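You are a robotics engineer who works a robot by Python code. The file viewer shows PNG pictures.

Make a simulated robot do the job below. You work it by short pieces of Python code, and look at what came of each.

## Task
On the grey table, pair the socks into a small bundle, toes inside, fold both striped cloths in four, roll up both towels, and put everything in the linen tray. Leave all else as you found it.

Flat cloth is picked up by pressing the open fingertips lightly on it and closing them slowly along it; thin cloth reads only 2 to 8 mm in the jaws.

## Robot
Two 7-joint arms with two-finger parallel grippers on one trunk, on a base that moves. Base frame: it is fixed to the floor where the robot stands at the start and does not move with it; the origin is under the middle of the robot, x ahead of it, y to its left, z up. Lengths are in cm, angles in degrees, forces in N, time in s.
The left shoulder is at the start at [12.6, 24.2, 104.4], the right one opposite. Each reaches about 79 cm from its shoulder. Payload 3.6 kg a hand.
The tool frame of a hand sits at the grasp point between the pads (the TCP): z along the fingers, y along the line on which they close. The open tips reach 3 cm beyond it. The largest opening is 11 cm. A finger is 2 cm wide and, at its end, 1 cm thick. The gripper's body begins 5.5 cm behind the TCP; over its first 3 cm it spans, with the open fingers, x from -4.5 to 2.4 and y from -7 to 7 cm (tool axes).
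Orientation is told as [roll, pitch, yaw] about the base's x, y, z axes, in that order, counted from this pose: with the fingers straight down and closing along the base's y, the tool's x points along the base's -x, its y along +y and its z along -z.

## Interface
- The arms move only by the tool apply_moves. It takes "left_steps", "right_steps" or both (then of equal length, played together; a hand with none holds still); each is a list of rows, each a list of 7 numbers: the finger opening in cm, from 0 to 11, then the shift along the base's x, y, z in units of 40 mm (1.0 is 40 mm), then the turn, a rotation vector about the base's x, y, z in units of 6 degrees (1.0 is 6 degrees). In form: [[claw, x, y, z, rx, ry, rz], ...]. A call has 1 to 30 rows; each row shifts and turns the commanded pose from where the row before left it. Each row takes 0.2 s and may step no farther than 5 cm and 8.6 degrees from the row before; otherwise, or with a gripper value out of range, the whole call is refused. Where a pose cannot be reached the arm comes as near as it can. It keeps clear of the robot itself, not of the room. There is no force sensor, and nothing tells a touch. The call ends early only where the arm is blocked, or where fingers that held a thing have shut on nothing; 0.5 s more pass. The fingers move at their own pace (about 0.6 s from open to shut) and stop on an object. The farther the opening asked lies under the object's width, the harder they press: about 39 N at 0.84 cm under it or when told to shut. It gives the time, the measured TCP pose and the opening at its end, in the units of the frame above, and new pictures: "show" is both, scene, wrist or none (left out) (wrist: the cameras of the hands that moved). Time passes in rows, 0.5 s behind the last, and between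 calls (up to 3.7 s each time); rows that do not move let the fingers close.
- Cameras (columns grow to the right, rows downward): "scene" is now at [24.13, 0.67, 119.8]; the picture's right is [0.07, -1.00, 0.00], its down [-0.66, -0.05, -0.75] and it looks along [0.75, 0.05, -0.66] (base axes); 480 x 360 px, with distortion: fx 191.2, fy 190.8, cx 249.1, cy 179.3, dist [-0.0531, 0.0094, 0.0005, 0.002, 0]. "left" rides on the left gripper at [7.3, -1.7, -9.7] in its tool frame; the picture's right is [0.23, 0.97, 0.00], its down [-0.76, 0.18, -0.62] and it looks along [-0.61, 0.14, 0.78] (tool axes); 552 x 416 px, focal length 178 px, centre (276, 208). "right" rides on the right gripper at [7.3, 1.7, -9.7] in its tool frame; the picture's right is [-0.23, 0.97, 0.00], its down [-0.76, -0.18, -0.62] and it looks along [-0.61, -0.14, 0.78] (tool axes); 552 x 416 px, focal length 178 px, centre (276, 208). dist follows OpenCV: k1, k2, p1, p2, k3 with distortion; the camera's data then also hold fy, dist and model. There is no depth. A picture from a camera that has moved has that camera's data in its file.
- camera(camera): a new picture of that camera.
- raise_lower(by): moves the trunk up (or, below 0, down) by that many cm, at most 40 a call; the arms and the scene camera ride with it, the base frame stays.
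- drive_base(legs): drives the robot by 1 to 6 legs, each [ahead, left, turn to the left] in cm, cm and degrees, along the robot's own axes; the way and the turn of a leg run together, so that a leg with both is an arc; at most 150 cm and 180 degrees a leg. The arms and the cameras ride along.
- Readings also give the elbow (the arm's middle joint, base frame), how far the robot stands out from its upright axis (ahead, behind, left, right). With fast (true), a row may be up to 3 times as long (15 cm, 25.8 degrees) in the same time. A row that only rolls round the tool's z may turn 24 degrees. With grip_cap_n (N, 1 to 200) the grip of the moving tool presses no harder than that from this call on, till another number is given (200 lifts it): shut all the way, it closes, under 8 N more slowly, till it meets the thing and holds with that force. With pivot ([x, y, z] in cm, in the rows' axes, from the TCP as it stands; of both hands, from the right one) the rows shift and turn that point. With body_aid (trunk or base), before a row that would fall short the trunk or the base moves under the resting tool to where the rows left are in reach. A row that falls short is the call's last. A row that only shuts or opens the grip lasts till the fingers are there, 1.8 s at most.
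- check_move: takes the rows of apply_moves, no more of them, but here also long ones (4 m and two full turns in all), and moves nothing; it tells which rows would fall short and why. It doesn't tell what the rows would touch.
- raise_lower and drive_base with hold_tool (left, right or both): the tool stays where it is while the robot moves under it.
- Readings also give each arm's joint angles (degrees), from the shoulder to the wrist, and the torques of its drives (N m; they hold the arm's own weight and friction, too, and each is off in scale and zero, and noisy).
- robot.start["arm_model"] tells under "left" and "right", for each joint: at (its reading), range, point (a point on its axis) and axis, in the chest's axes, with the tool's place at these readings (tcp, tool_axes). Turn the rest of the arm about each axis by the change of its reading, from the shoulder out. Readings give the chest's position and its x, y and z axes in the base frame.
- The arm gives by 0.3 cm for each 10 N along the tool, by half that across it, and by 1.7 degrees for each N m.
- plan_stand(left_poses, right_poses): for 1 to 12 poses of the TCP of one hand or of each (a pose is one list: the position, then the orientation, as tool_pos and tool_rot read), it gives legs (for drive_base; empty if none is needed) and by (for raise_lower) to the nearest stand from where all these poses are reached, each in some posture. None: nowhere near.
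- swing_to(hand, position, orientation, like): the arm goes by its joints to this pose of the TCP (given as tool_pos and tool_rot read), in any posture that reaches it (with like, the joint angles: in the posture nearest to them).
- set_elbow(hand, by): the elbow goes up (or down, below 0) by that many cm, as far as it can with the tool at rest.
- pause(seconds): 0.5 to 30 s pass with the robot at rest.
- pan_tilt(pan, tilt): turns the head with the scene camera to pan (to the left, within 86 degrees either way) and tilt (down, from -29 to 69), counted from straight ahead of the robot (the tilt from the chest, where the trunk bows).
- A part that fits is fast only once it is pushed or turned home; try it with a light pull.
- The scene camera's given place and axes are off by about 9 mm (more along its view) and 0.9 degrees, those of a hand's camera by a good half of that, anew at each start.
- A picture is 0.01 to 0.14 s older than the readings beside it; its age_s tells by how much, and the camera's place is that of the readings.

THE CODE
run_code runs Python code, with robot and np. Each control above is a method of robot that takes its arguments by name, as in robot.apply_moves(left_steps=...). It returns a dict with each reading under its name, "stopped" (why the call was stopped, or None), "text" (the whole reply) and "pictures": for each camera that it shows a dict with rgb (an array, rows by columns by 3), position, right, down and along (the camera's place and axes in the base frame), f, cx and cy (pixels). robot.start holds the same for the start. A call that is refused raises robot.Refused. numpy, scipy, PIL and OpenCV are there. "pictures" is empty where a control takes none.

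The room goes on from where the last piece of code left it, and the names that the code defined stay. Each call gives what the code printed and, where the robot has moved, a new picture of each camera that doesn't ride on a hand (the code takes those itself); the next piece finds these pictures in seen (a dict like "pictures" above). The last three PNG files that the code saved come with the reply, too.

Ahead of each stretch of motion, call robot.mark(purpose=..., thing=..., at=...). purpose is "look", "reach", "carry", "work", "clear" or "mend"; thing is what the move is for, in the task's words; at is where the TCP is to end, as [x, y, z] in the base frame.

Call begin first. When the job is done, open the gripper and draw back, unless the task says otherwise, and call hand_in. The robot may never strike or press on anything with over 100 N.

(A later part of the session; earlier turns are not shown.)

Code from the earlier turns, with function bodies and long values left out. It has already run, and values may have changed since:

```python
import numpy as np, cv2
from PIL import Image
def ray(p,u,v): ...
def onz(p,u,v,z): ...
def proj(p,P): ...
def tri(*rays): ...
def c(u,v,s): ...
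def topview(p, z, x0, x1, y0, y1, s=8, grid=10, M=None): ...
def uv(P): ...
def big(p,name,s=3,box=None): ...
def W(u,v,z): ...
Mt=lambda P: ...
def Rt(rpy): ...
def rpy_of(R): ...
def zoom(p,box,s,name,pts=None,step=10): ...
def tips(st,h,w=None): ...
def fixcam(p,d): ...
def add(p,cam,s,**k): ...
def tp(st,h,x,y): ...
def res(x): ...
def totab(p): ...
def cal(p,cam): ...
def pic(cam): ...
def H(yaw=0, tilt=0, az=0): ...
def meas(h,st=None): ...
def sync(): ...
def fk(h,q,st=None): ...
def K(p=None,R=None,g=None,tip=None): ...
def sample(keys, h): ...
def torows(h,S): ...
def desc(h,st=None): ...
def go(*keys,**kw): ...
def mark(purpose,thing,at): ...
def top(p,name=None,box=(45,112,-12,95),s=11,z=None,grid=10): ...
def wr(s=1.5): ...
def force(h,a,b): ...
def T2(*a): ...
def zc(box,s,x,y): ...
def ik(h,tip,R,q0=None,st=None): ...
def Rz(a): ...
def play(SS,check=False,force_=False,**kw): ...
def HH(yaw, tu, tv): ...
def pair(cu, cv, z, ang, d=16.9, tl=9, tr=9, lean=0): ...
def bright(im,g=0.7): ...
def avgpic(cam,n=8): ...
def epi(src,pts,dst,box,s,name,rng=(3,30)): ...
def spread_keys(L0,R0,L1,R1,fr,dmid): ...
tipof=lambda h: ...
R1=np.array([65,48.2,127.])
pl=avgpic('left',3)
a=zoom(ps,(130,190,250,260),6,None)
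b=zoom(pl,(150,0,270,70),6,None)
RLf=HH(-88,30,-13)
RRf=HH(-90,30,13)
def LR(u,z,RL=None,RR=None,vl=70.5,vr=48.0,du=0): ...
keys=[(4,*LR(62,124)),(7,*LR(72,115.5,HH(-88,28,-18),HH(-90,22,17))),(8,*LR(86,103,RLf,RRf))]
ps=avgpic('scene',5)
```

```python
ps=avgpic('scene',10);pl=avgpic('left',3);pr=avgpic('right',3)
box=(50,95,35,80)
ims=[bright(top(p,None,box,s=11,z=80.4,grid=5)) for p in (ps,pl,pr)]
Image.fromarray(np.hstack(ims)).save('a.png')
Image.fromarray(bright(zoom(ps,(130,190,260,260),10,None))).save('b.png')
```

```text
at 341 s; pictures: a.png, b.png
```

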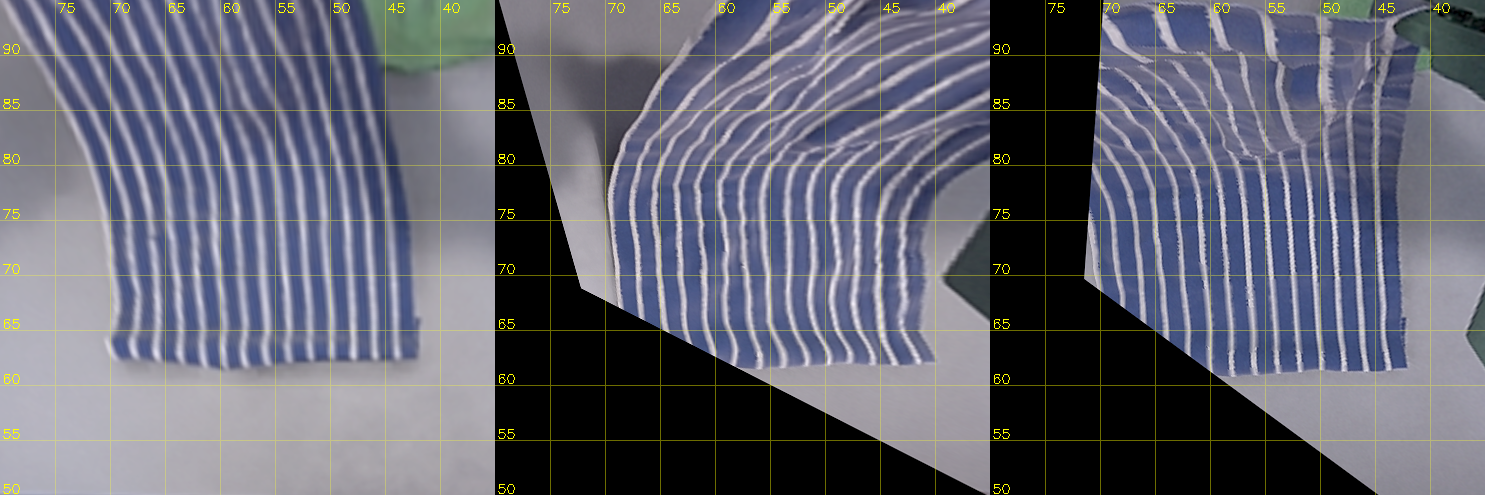

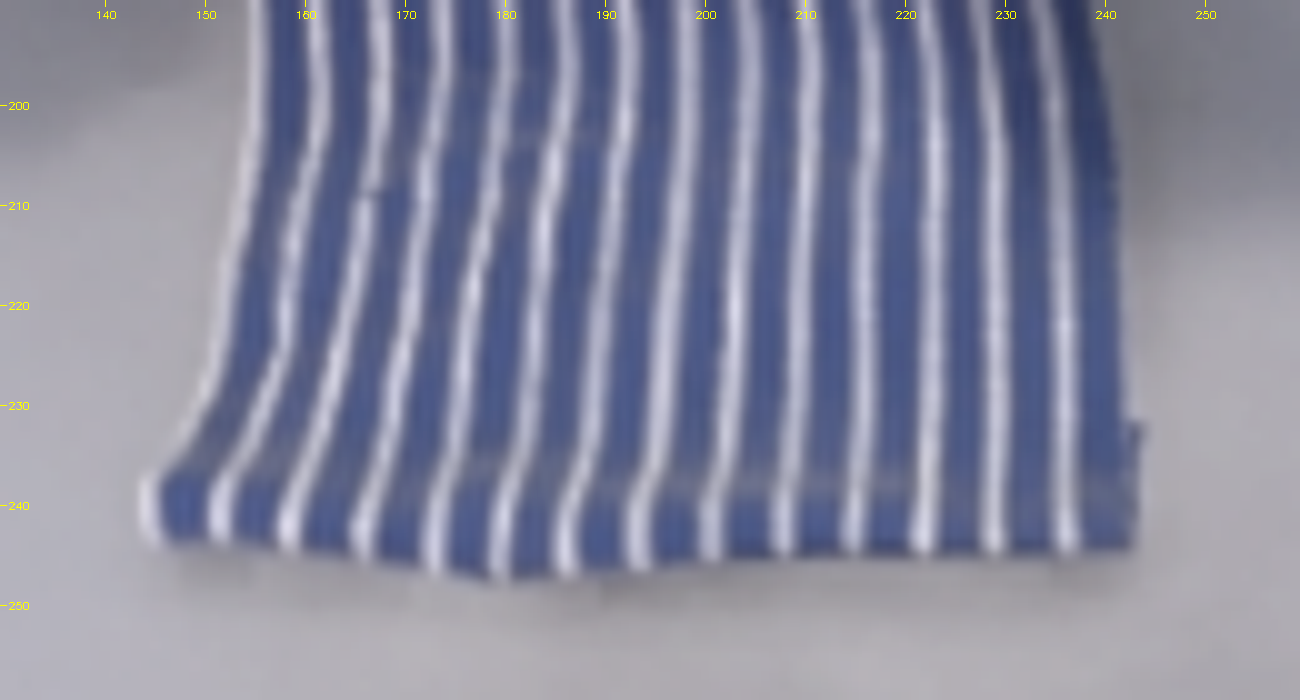

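```python
mark('work','blue striped cloth',(93.5,46.5,104))
go((7,*LR(93.5,104,HH(-88,36,-13),HH(-90,36,13),vl=69.8,vr=46.5)))
ps=avgpic('scene',10);pl=avgpic('left',3);pr=avgpic('right',3)
box=(55,100,35,80)
ims=[bright(top(p,None,box,s=11,z=80.4,grid=5)) for p in (ps,pl,pr)]
Image.fromarray(np.hstack(ims)).save('a.png')
Image.fromarray(bright(zoom(ps,(130,180,260,250),10,None))).save('b.png')
```

```text
l tip [ 93.48  69.93 104.12] z[ 0.58 -0.19 -0.79] y[0.81 0.09 0.58] w 0.14 q [112, 55, -104, 93, 100, -60, -30] err [-0.03  0.14  0.11]
r tip [ 93.49  46.54 103.94] z[ 0.58  0.18 -0.79] y[ 0.81 -0.06  0.58] w 0.20 q [127, -4, -130, 73, -95, 47, -21] err [-0.03  0.04 -0.07]
at 343 s; pictures: scene, a.png, b.png
```

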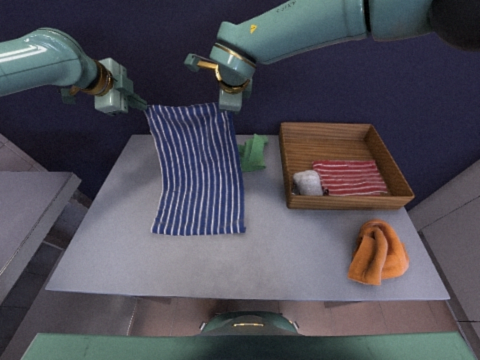

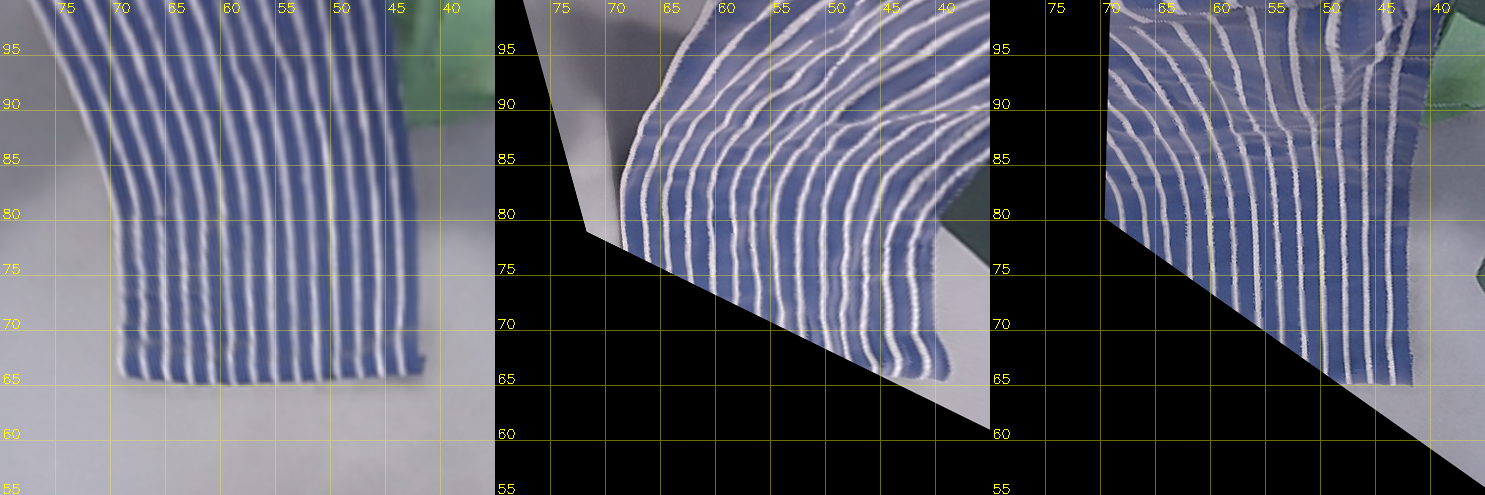

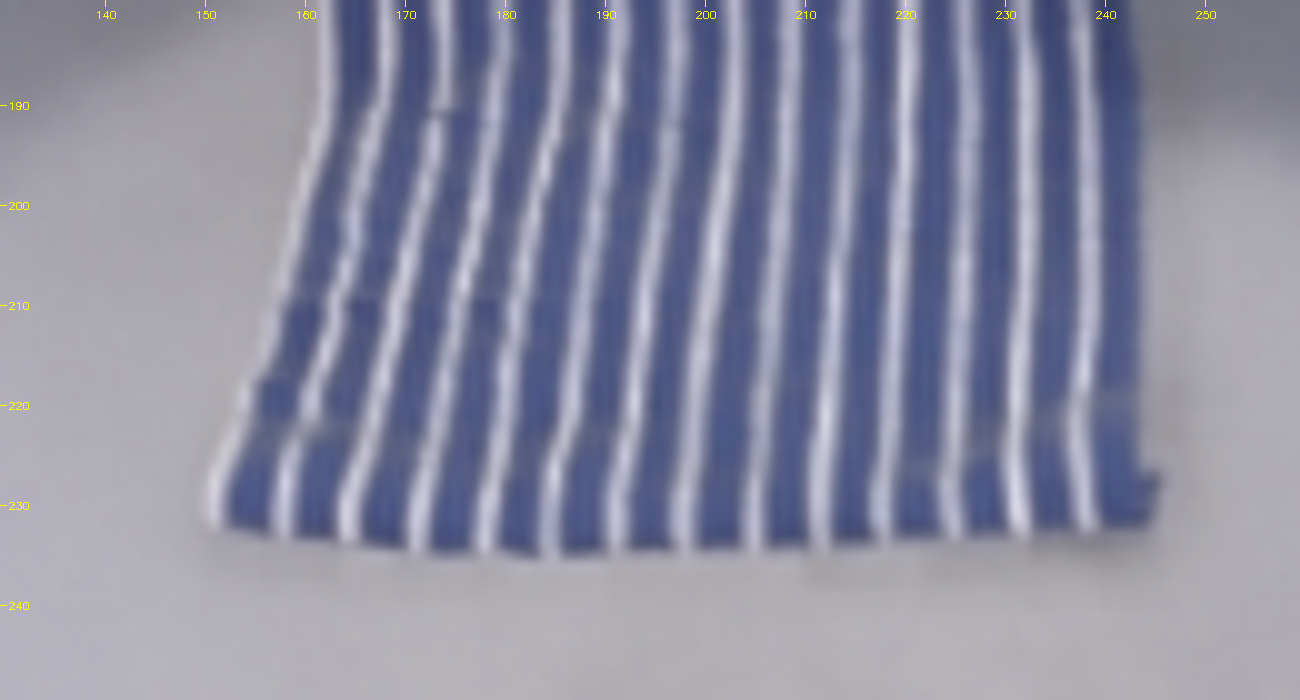

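```python
mark('work','blue striped cloth',(98.5,46.5,104))
go((5,*LR(98.5,104,HH(-88,41,-13),HH(-90,41,13),vl=69.8,vr=46.3)))
ps=avgpic('scene',10);pl=avgpic('left',3);pr=avgpic('right',3)
box=(55,100,35,80)
ims=[bright(top(p,None,box,s=11,z=80.4,grid=5)) for p in (ps,pl,pr)]
Image.fromarray(np.hstack(ims)).save('a.png')
Image.fromarray(bright(zoom(ps,(130,180,260,250),10,None))).save('b.png')
```

```text
l tip [ 98.54  69.93 104.1 ] z[ 0.64 -0.17 -0.74] y[0.76 0.1  0.64] w 0.14 q [108, 49, -102, 82, 96, -54, -35] err [0.04 0.14 0.1 ]
r tip [ 98.48  46.33 103.92] z[ 0.64  0.17 -0.75] y[ 0.76 -0.06  0.64] w 0.20 q [120, -6, -128, 61, -99, 48, -28] err [-0.02  0.05 -0.07]
at 345 s; pictures: scene, a.png, b.png
```

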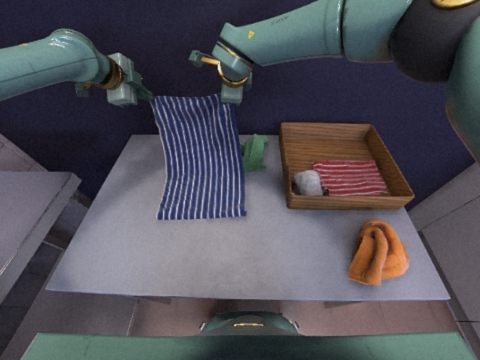

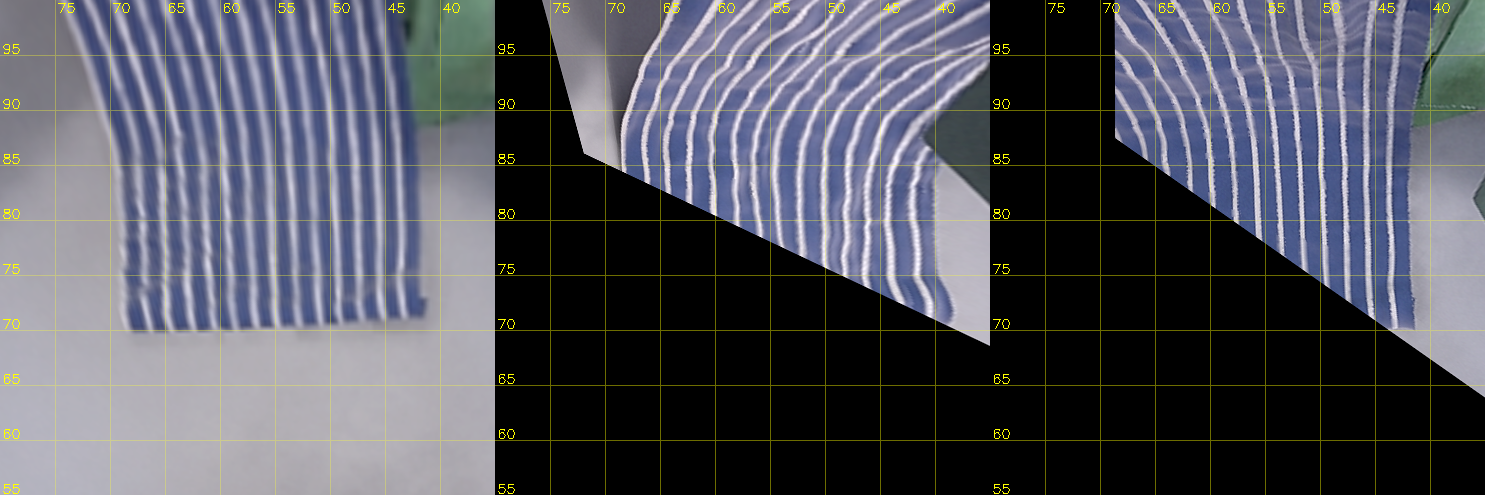

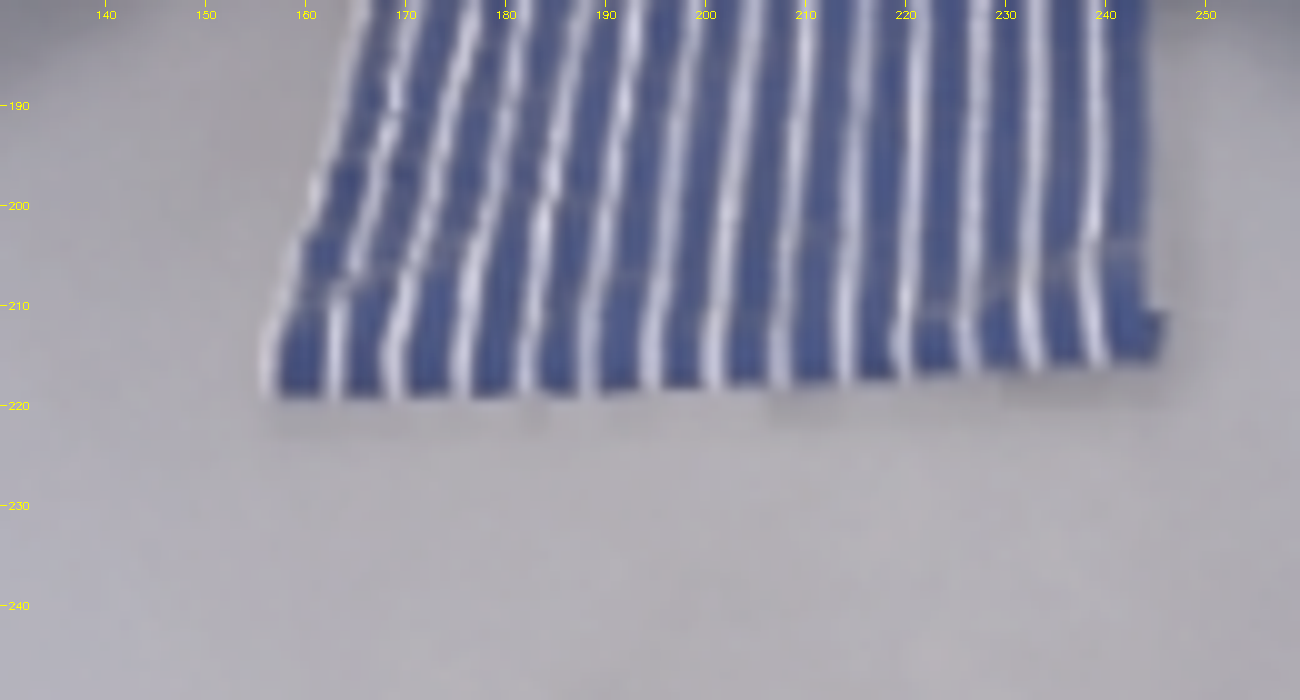

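```python
for u,z,tl,tr in [(82,127,(38,-20),(34,17)),(76,123,(28,-22),(24,17)),(66,113,(8,-20),(6,15)),(55,103,(-12,-18),(-12,14)),(68,97,(-14,-15),(-14,14)),(80,81.5,(-18,-13),(-18,13))]:
    print(u,z,ik('left',(u,64.7,z),HH(-88,*tl)),ik('right',(u,41.2,z),HH(-90,*tr)))
kw=dict(vl=64.7,vr=41.2)
k1=[(6,*LR(91,118,HH(-88,40,-17),HH(-90,38,15),vl=67.5,vr=44)),(6,*LR(82,127,HH(-88,38,-22),HH(-90,34,17),**kw))]
k2=[(4,*LR(76,123,HH(-88,28,-22),HH(-90,24,17),**kw)),(6,*LR(66,113,HH(-88,8,-20),HH(-90,6,15),**kw)),(6,*LR(55,103,HH(-88,-12,-18),HH(-90,-12,14),**kw))]
go(*k1,*k2,check=True)
```

```text
82 127 (array([142.,  57., -99., 103., 130., -88., -13.]), 0.0) (array([ 152.,   15., -112.,   89.,  -84.,   72.,  -40.]), 0.0)
76 123 (array([ 143.,   64., -100.,  112.,  140.,  -93.,   -9.]), 0.0) (array([ 151.,   19., -109.,   99.,  -80.,   74.,  -36.]), 0.0)
66 113 (array([ 138.,   73., -103.,  128.,  150.,  -99.,   -2.]), 0.0) (array([ 144.,   21., -107.,  116.,  -74.,   71.,  -25.]), 0.0)
55 103 (array([ 124.,   81., -105.,  142.,  151., -101.,    3.]), 0.26) (array([ 132.,   18., -109.,  130.,  -73.,   59.,  -10.]), 0.0)
68 97 (array([ 120.,   59., -119.,  114.,  143.,  -89.,  -16.]), 0.0) (array([ 119.,   16., -116.,  103.,  -73.,   67.,  -38.]), 0.0)
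80 81.5 (array([  89.,   35., -108.,   66.,  140.,  -91.,  -37.]), 0.0) (array([  92.,    1., -119.,   51.,  -75.,   80.,  -74.]), 0.0)
rows 28 max step 3.1 cm 3.2 deg every row is in reach
at 345 s; pictures: scene
```

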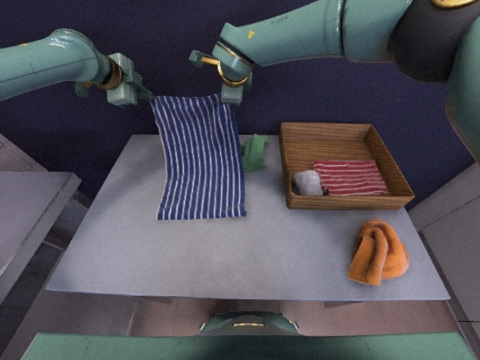

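```python
kw=dict(vl=67,vr=43.5)
k1=[(6,*LR(91,118,HH(-88,40,-17),HH(-90,38,15),vl=68.5,vr=45)),(6,*LR(82,127,HH(-88,38,-22),HH(-90,34,17),**kw))]
mark('mend','blue striped cloth',(82,43.5,127))
go(*k1)
ps=avgpic('scene',5);big(ps,'s.png',3);wr(1.7)
```

```text
l tip [ 82.02  67.16 127.08] z[ 0.59 -0.31 -0.75] y[0.81 0.13 0.57] w 0.14 q [139, 60, -95, 102, 132, -90, -16] err [0.02 0.16 0.08]
r tip [ 81.92  43.53 126.95] z[ 0.54  0.24 -0.8 ] y[ 0.84 -0.07  0.54] w 0.20 q [152, 11, -112, 86, -83, 72, -39] err [-0.08  0.04 -0.05]
at 349 s; pictures: scene, s.png, w.png
```

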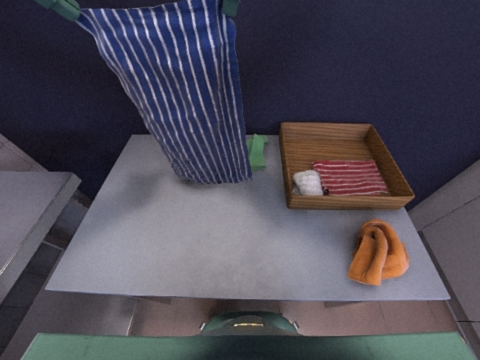

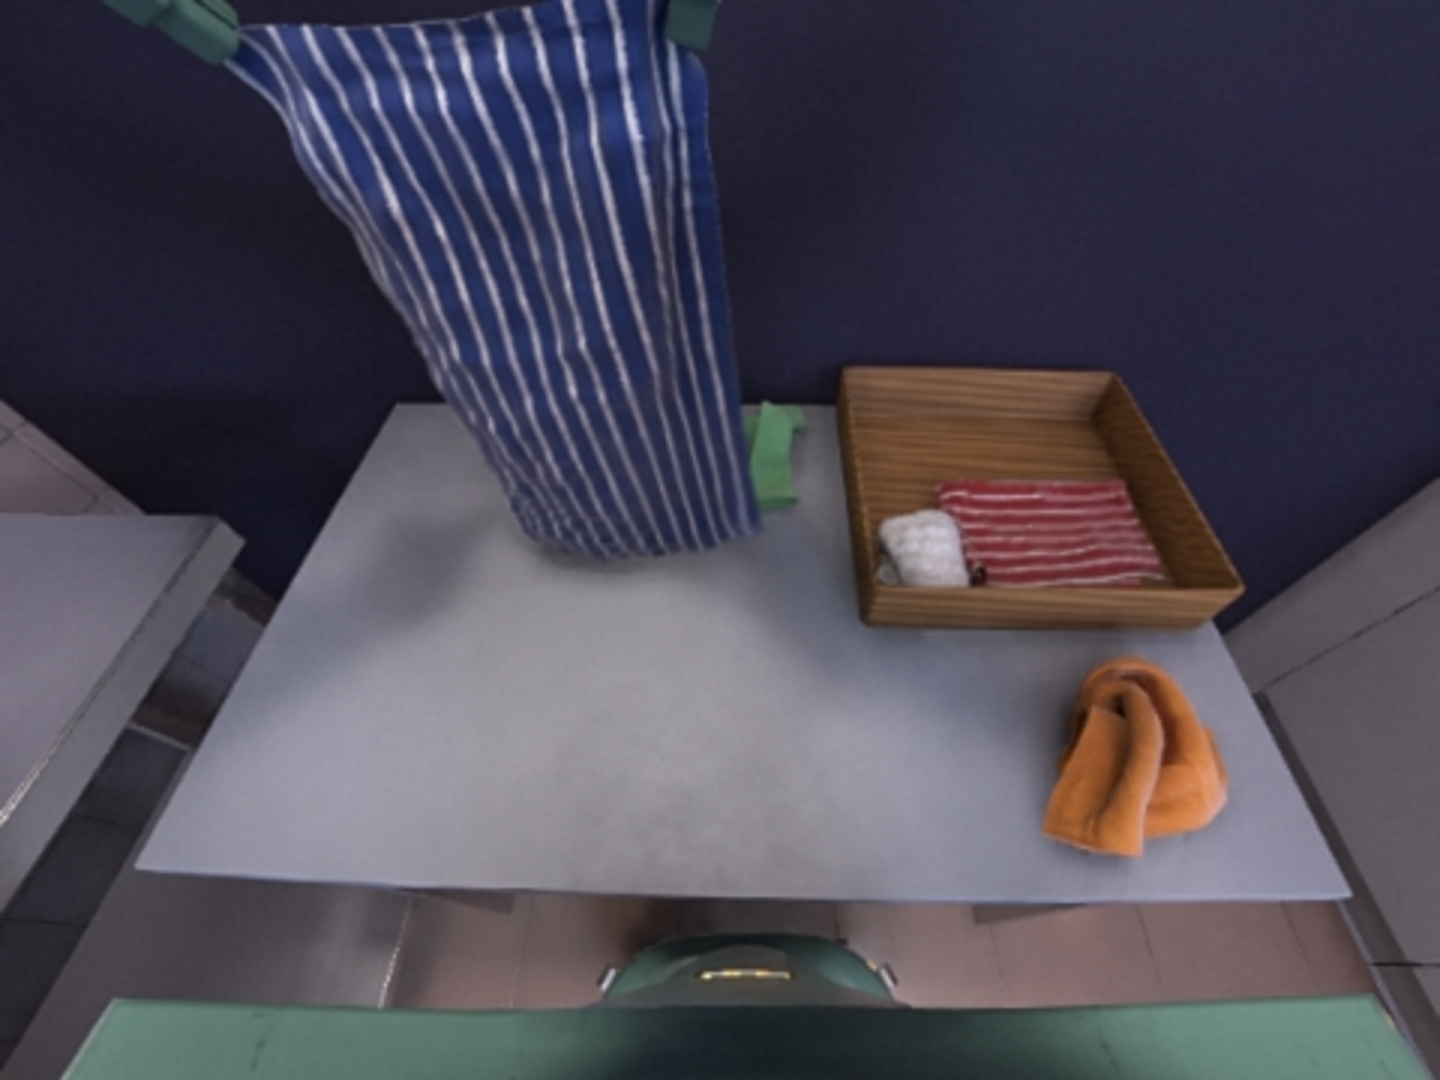

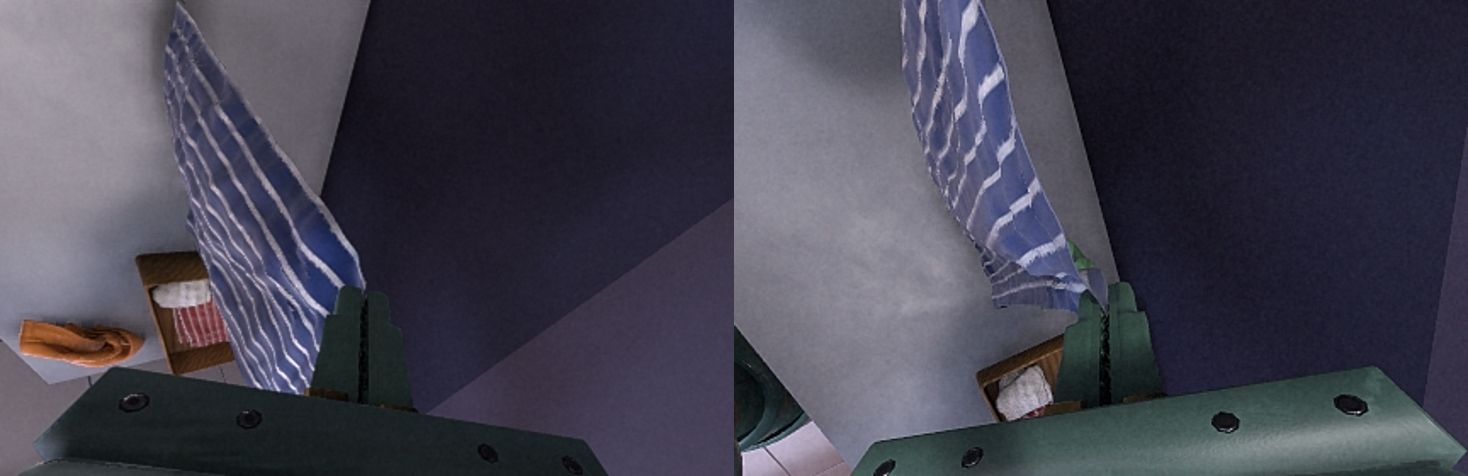

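```python
k2=[(4,*LR(76,123.5,HH(-88,28,-22),HH(-90,24,17),**kw)),(6,*LR(66,114,HH(-88,8,-20),HH(-90,6,15),**kw)),(7,*LR(56,103.5,HH(-88,-13,-18),HH(-90,-13,14),**kw))]
mark('work','blue striped cloth',(56,43.5,103.5))
go(*k2)
ps=avgpic('scene',8);pl=avgpic('left',3);pr=avgpic('right',3)
big(ps,'s.png',3);wr(1.7)
box=(48,93,33,78)
ims=[bright(top(p,None,box,s=11,z=80.4,grid=5)) for p in (ps,pl,pr)]
Image.fromarray(np.hstack(ims)).save('a.png')
```

```text
l tip [ 56.04  67.17 103.56] z[-0.21 -0.3  -0.93] y[ 0.97 -0.   -0.22] w 0.14 q [129, 84, -110, 138, 154, -106, 0] err [0.03 0.17 0.06]
r tip [ 55.92  43.54 103.5 ] z[-0.22  0.24 -0.95] y[ 0.98  0.02 -0.22] w 0.20 q [131, 14, -108, 124, -70, 60, -12] err [-0.09  0.04 -0.  ]
at 354 s; pictures: scene, s.png, w.png, a.png
```

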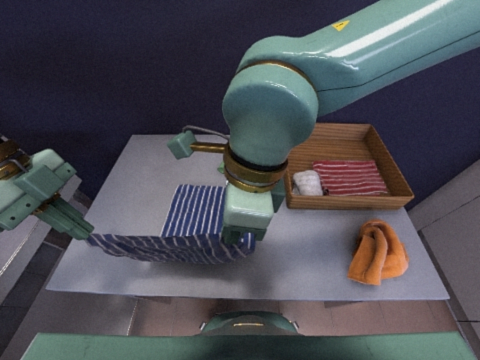

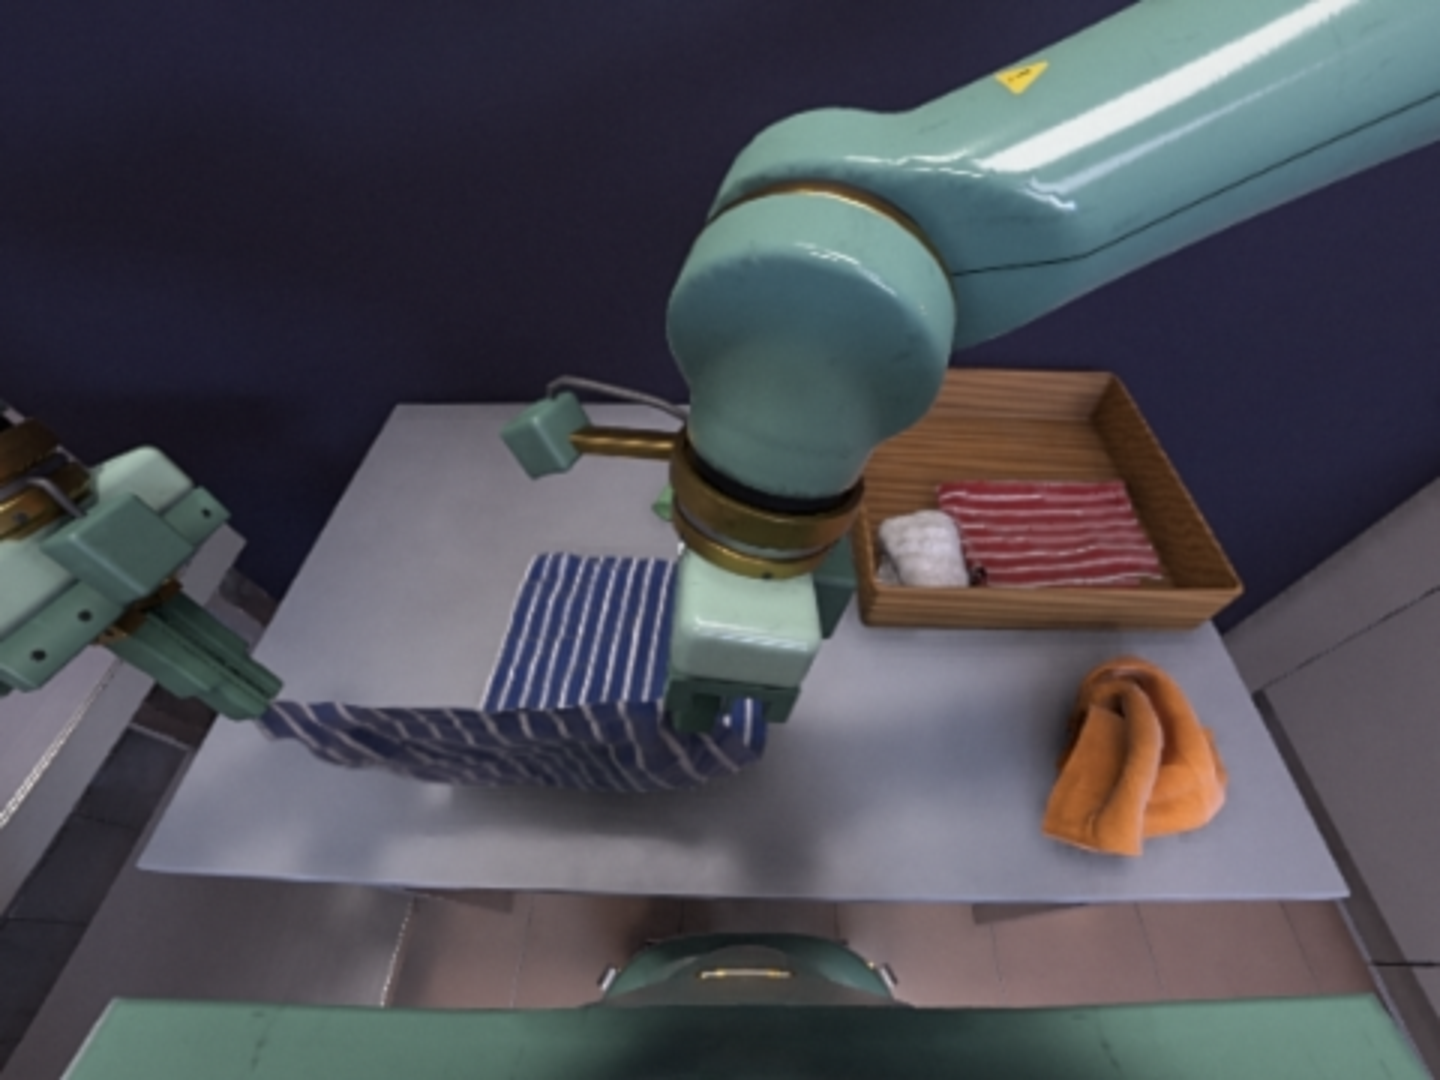

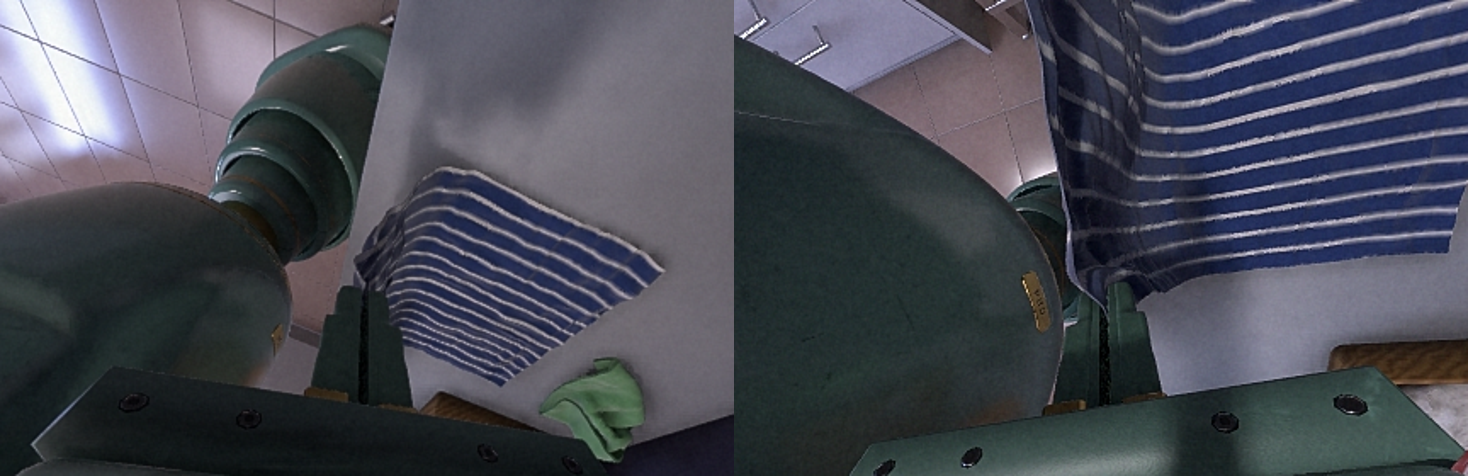

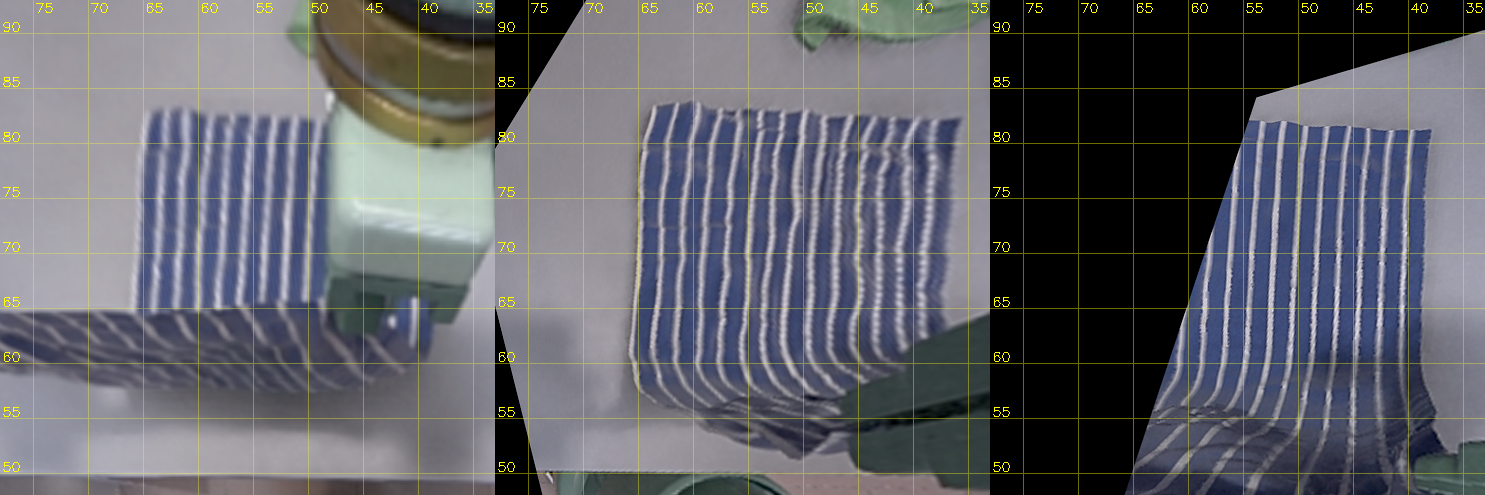

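```python
RLe=HH(-92,-18,-13);RRe=HH(-94,-18,13)
k3=[(4,*LR(63.5,101,HH(-89,-14,-17),HH(-91,-14,14),vl=66.2,vr=42.6,du=.6)),(4,*LR(71,94,HH(-90,-16,-15),HH(-92,-16,13),vl=65,vr=41.4,du=1.4)),(4,*LR(77,86,RLe,RRe,vl=64.1,vr=40.5,du=2)),(4,K(tip=(81.2,63.8,81.5)),K(tip=(78.9,40.2,81.5)))]
mark('work','blue striped cloth',(78.9,40.2,81.5))
go(*k3)
ps=avgpic('scene',8);pl=avgpic('left',3);pr=avgpic('right',3)
big(ps,'s.png',3);wr(1.7)
box=(48,93,33,78)
ims=[bright(top(p,None,box,s=11,z=80.6,grid=5)) for p in (ps,pl,pr)]
Image.fromarray(np.hstack(ims)).save('a.png')
```

```text
l tip [81.21 63.92 81.59] z[-0.3  -0.22 -0.93] y[ 0.95 -0.07 -0.29] w 0.14 q [91, 32, -112, 62, 144, -89, -44] err [-0.    0.14  0.09]
r tip [78.87 40.2  81.5 ] z[-0.3   0.21 -0.93] y[ 0.95 -0.04 -0.32] w 0.20 q [95, 3, -123, 57, -71, 76, -67] err [-0.03  0.01  0.  ]
at 359 s; pictures: scene, s.png, w.png, a.png
```

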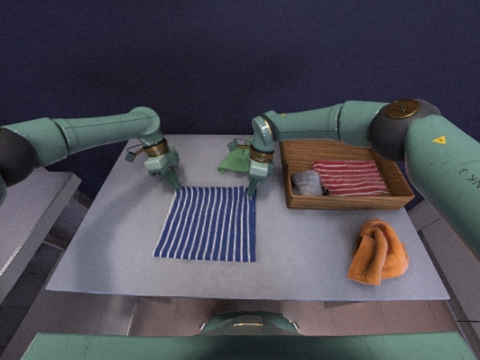

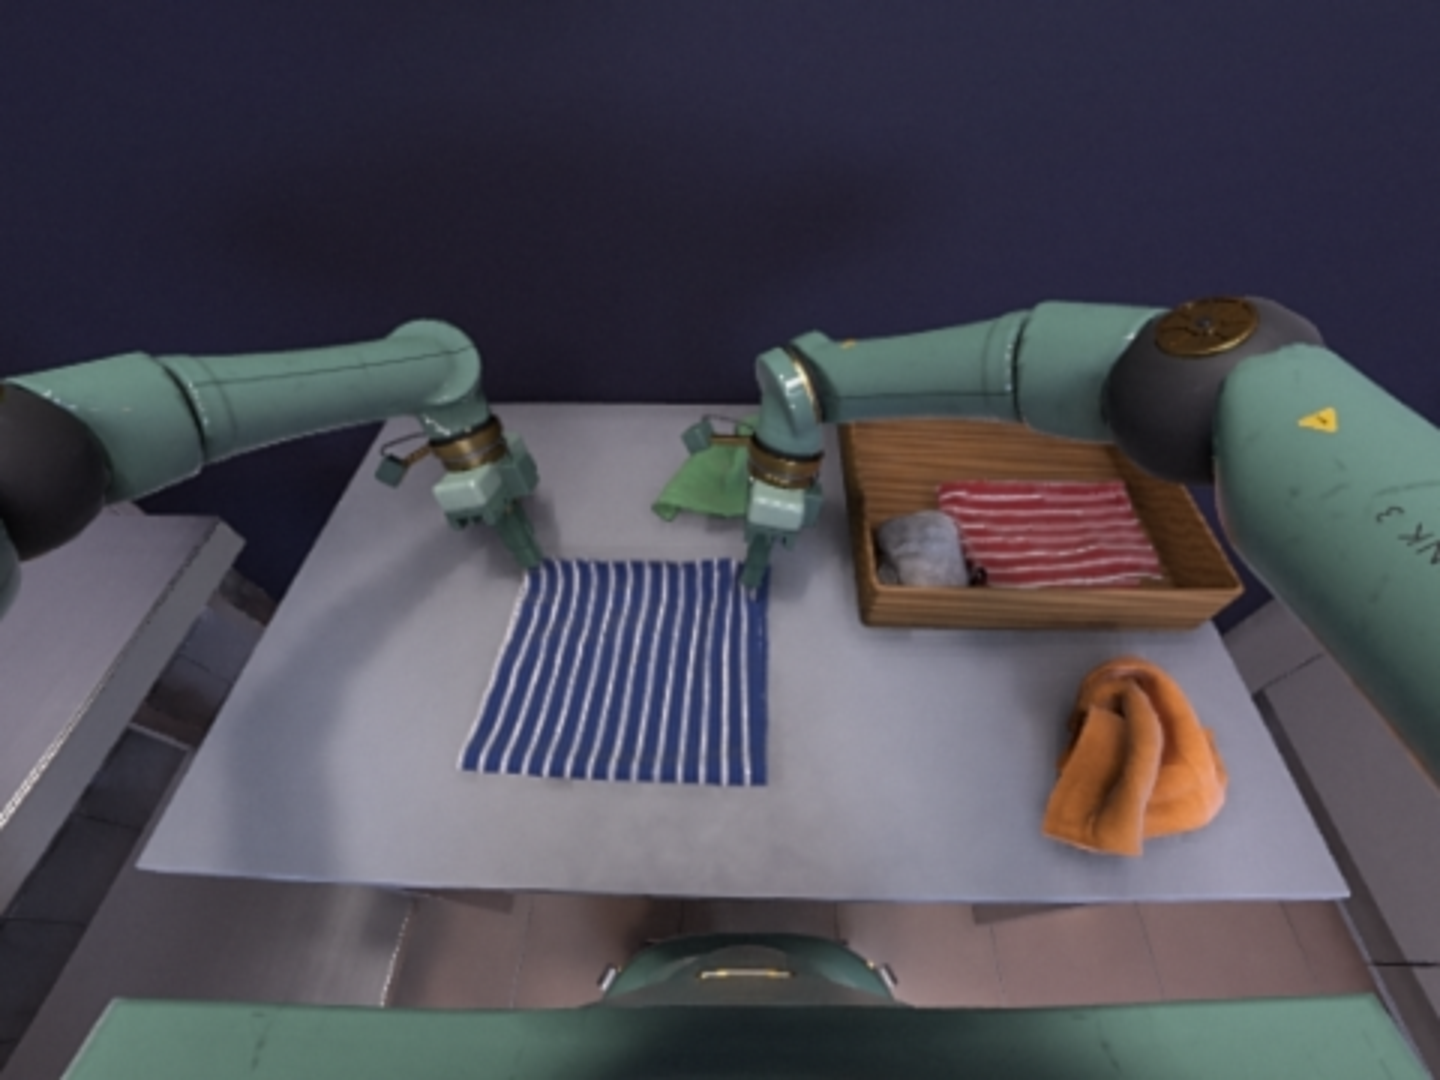

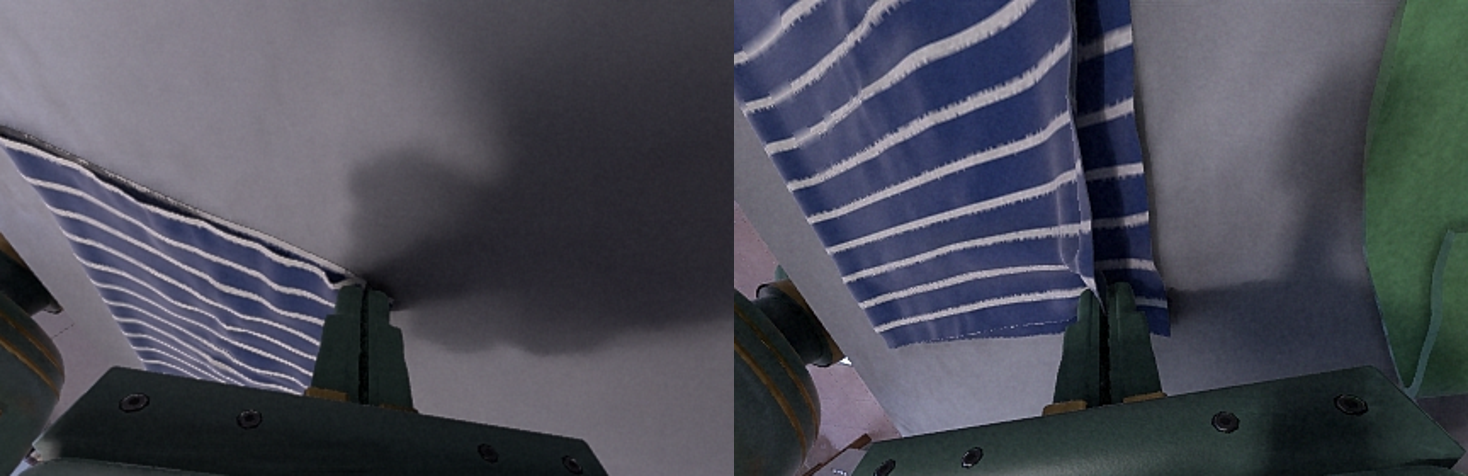

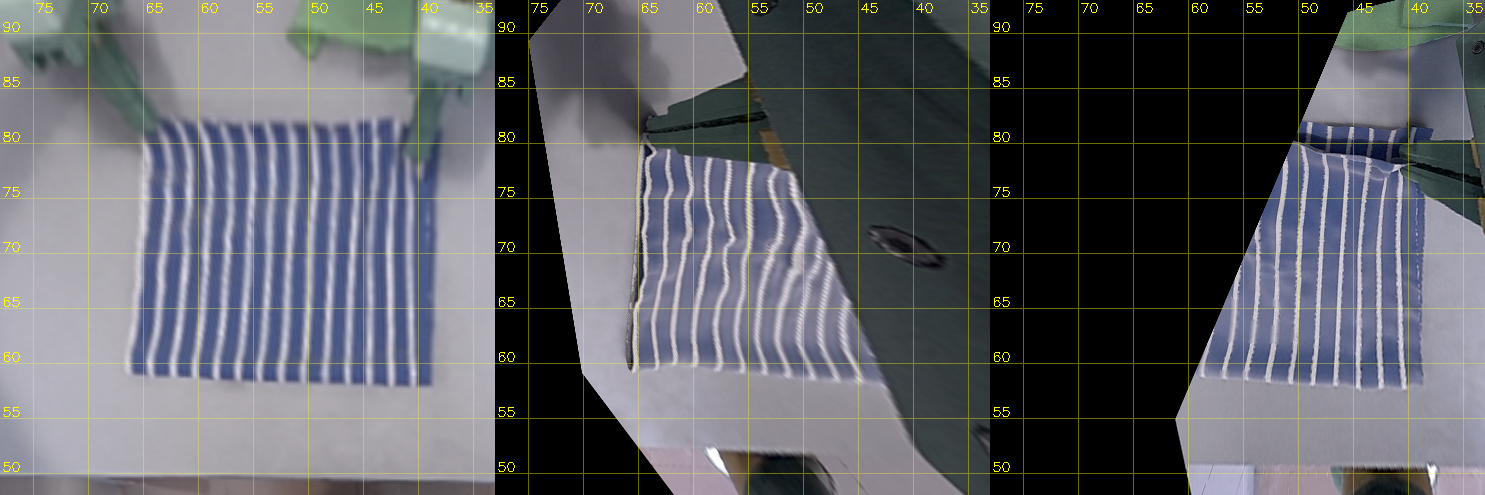

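```python
tl=tipof('left');tr=tipof('right')
Lk,Rk=pair(70.2,52,86,-3);Lk['g']=4;Rk['g']=4
keys=[(2,K(g=1.5),K(g=1.5)),(3,K(tip=tl+[1.5,.5,3.5]),K(tip=tr+[2,-.3,3.8])),(6,K(tip=(82,59,89),R=H(-135,14,200),g=3),K(tip=(72,44,89.5),R=H(-137,6,90),g=3)),(7,Lk,Rk)]
go(*keys,check=True)
mark('clear','blue striped cloth',tr+[2,-.3,3.8])
go(*keys[:2])
mark('reach','blue striped cloth',(61.7,52.4,86))
go(*keys[2:])
ps=avgpic('scene',8);pl=avgpic('left',3);pr=avgpic('right',3)
big(ps,'s.png',3);wr(1.7)
ims=[bright(top(p,None,box,s=11,z=80.6,grid=5)) for p in (ps,pl,pr)]
Image.fromarray(np.hstack(ims)).save('a.png')
```

```text
rows 18 max step 2.4 cm 7.7 deg every row is in reach
l tip [82.72 64.45 85.12] z[-0.3  -0.22 -0.93] y[ 0.95 -0.07 -0.29] w 1.48 q [94, 31, -111, 59, 147, -95, -42] err [0.02 0.16 0.11]
r tip [80.89 39.94 85.29] z[-0.3   0.21 -0.93] y[ 0.95 -0.04 -0.32] w 1.48 q [98, 2, -122, 54, -70, 82, -71] err [-0.01  0.05 -0.01]
l tip [78.67 51.64 86.08] z[-0.16  0.01 -0.99] y[-0.05 -1.   -0.  ] w 4.00 q [92, 22, -101, 82, 123, -97, -95] err [0.03 0.08 0.08]
r tip [61.8  52.51 86.06] z[ 0.16 -0.01 -0.99] y[-0.05 -1.   -0.  ] w 3.89 q [111, -20, -119, 98, -110, 70, 100] err [0.03 0.06 0.06]
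at 368 s; pictures: scene, s.png, w.png, a.png
```

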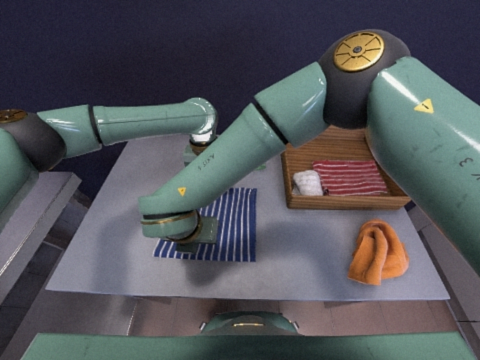

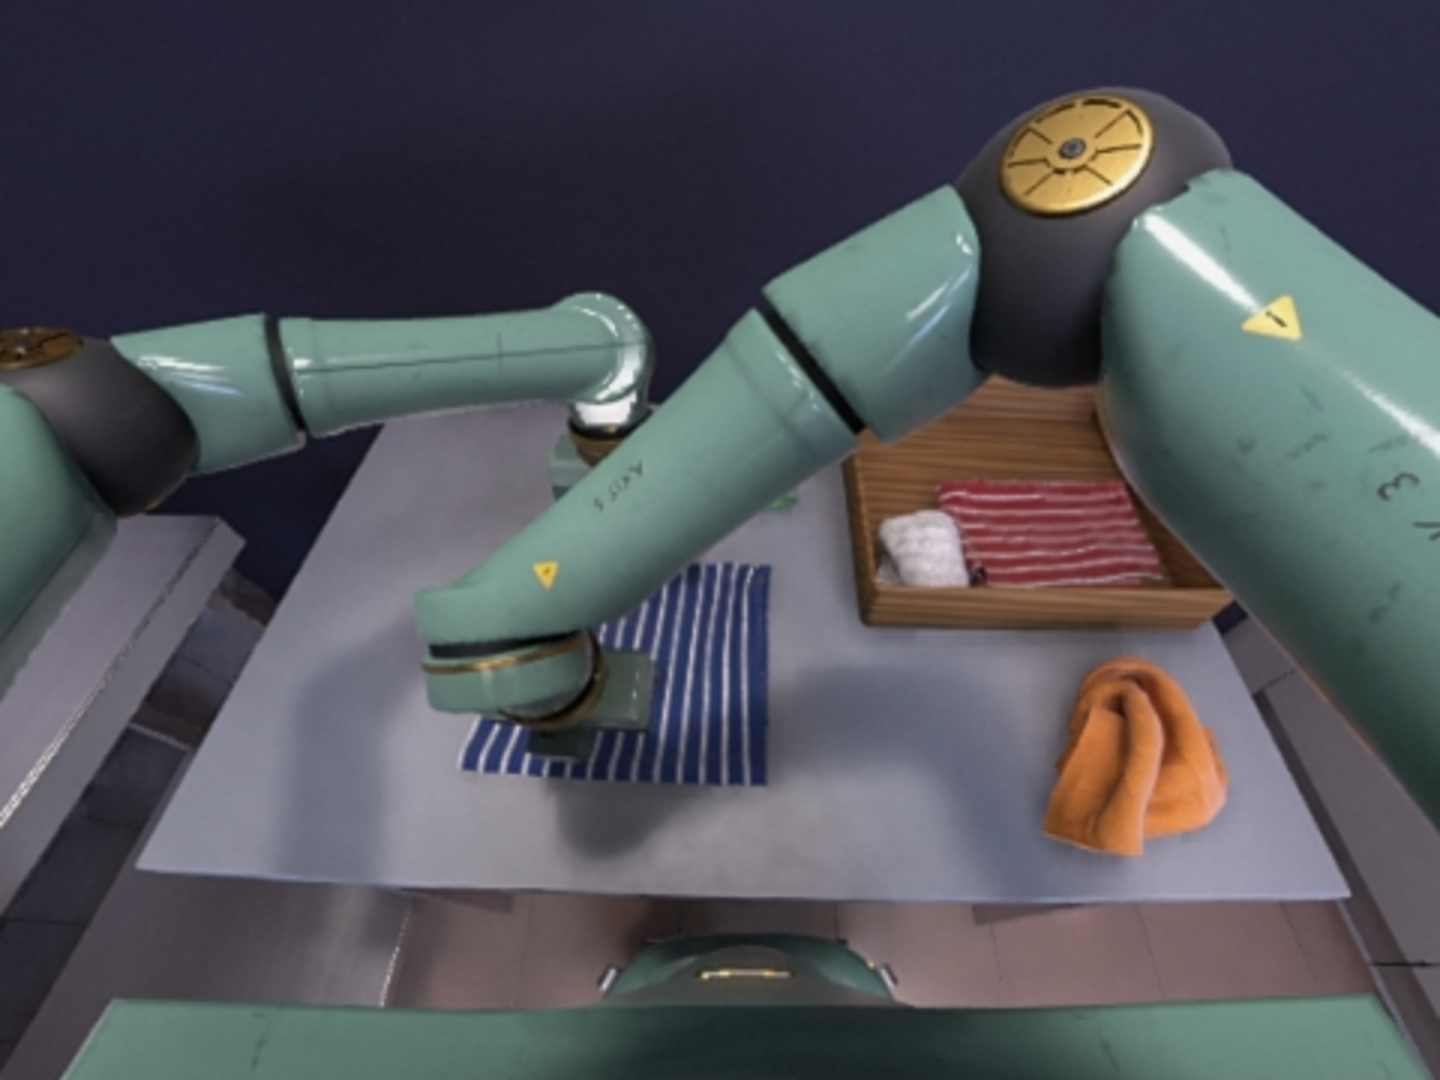

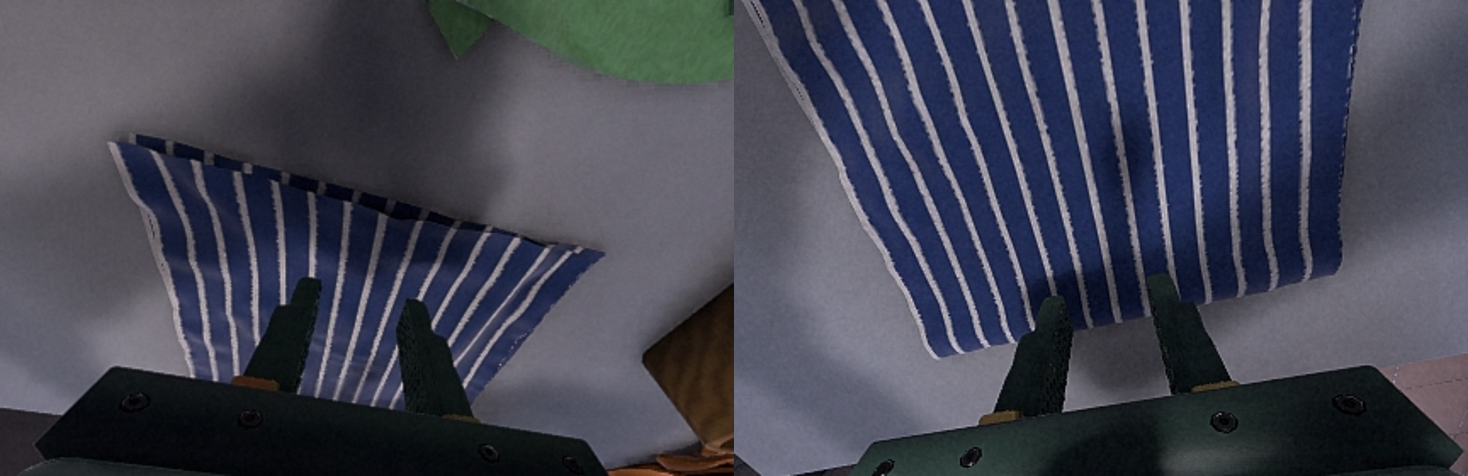

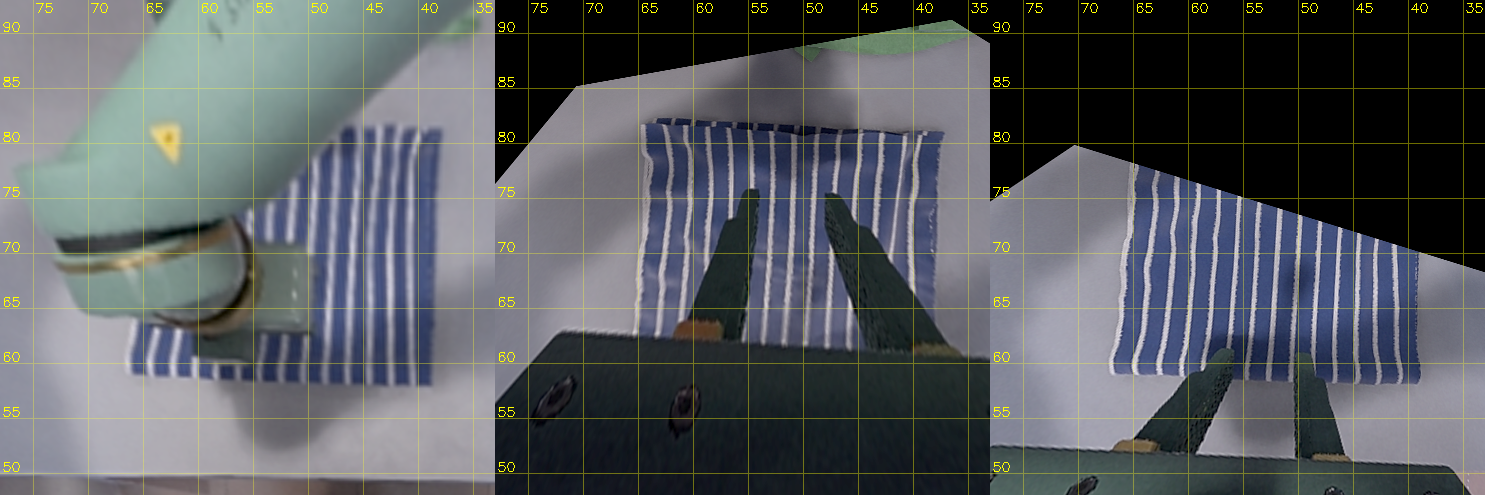

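```python
mark('reach','blue striped cloth',(61.7,52.8,80.35))
go((5,K(tip=(78.5,51.2,80.45)),K(tip=(61.7,52.8,80.35))),(7,K(g=0),K(g=0)),(1,K(),K()))
wr(1.7)
```

```text
l tip [78.5  51.25 80.7 ] z[-0.16  0.01 -0.99] y[-0.05 -1.    0.  ] w 0.20 q [86, 20, -102, 77, 117, -92, -99] err [0.   0.06 0.25]
r tip [61.69 52.86 80.51] z[ 0.16 -0.01 -0.99] y[-0.05 -1.   -0.  ] w 0.17 q [96, -18, -119, 92, -125, 78, 97] err [-0.02  0.05  0.16]
at 373 s; pictures: scene, w.png
```

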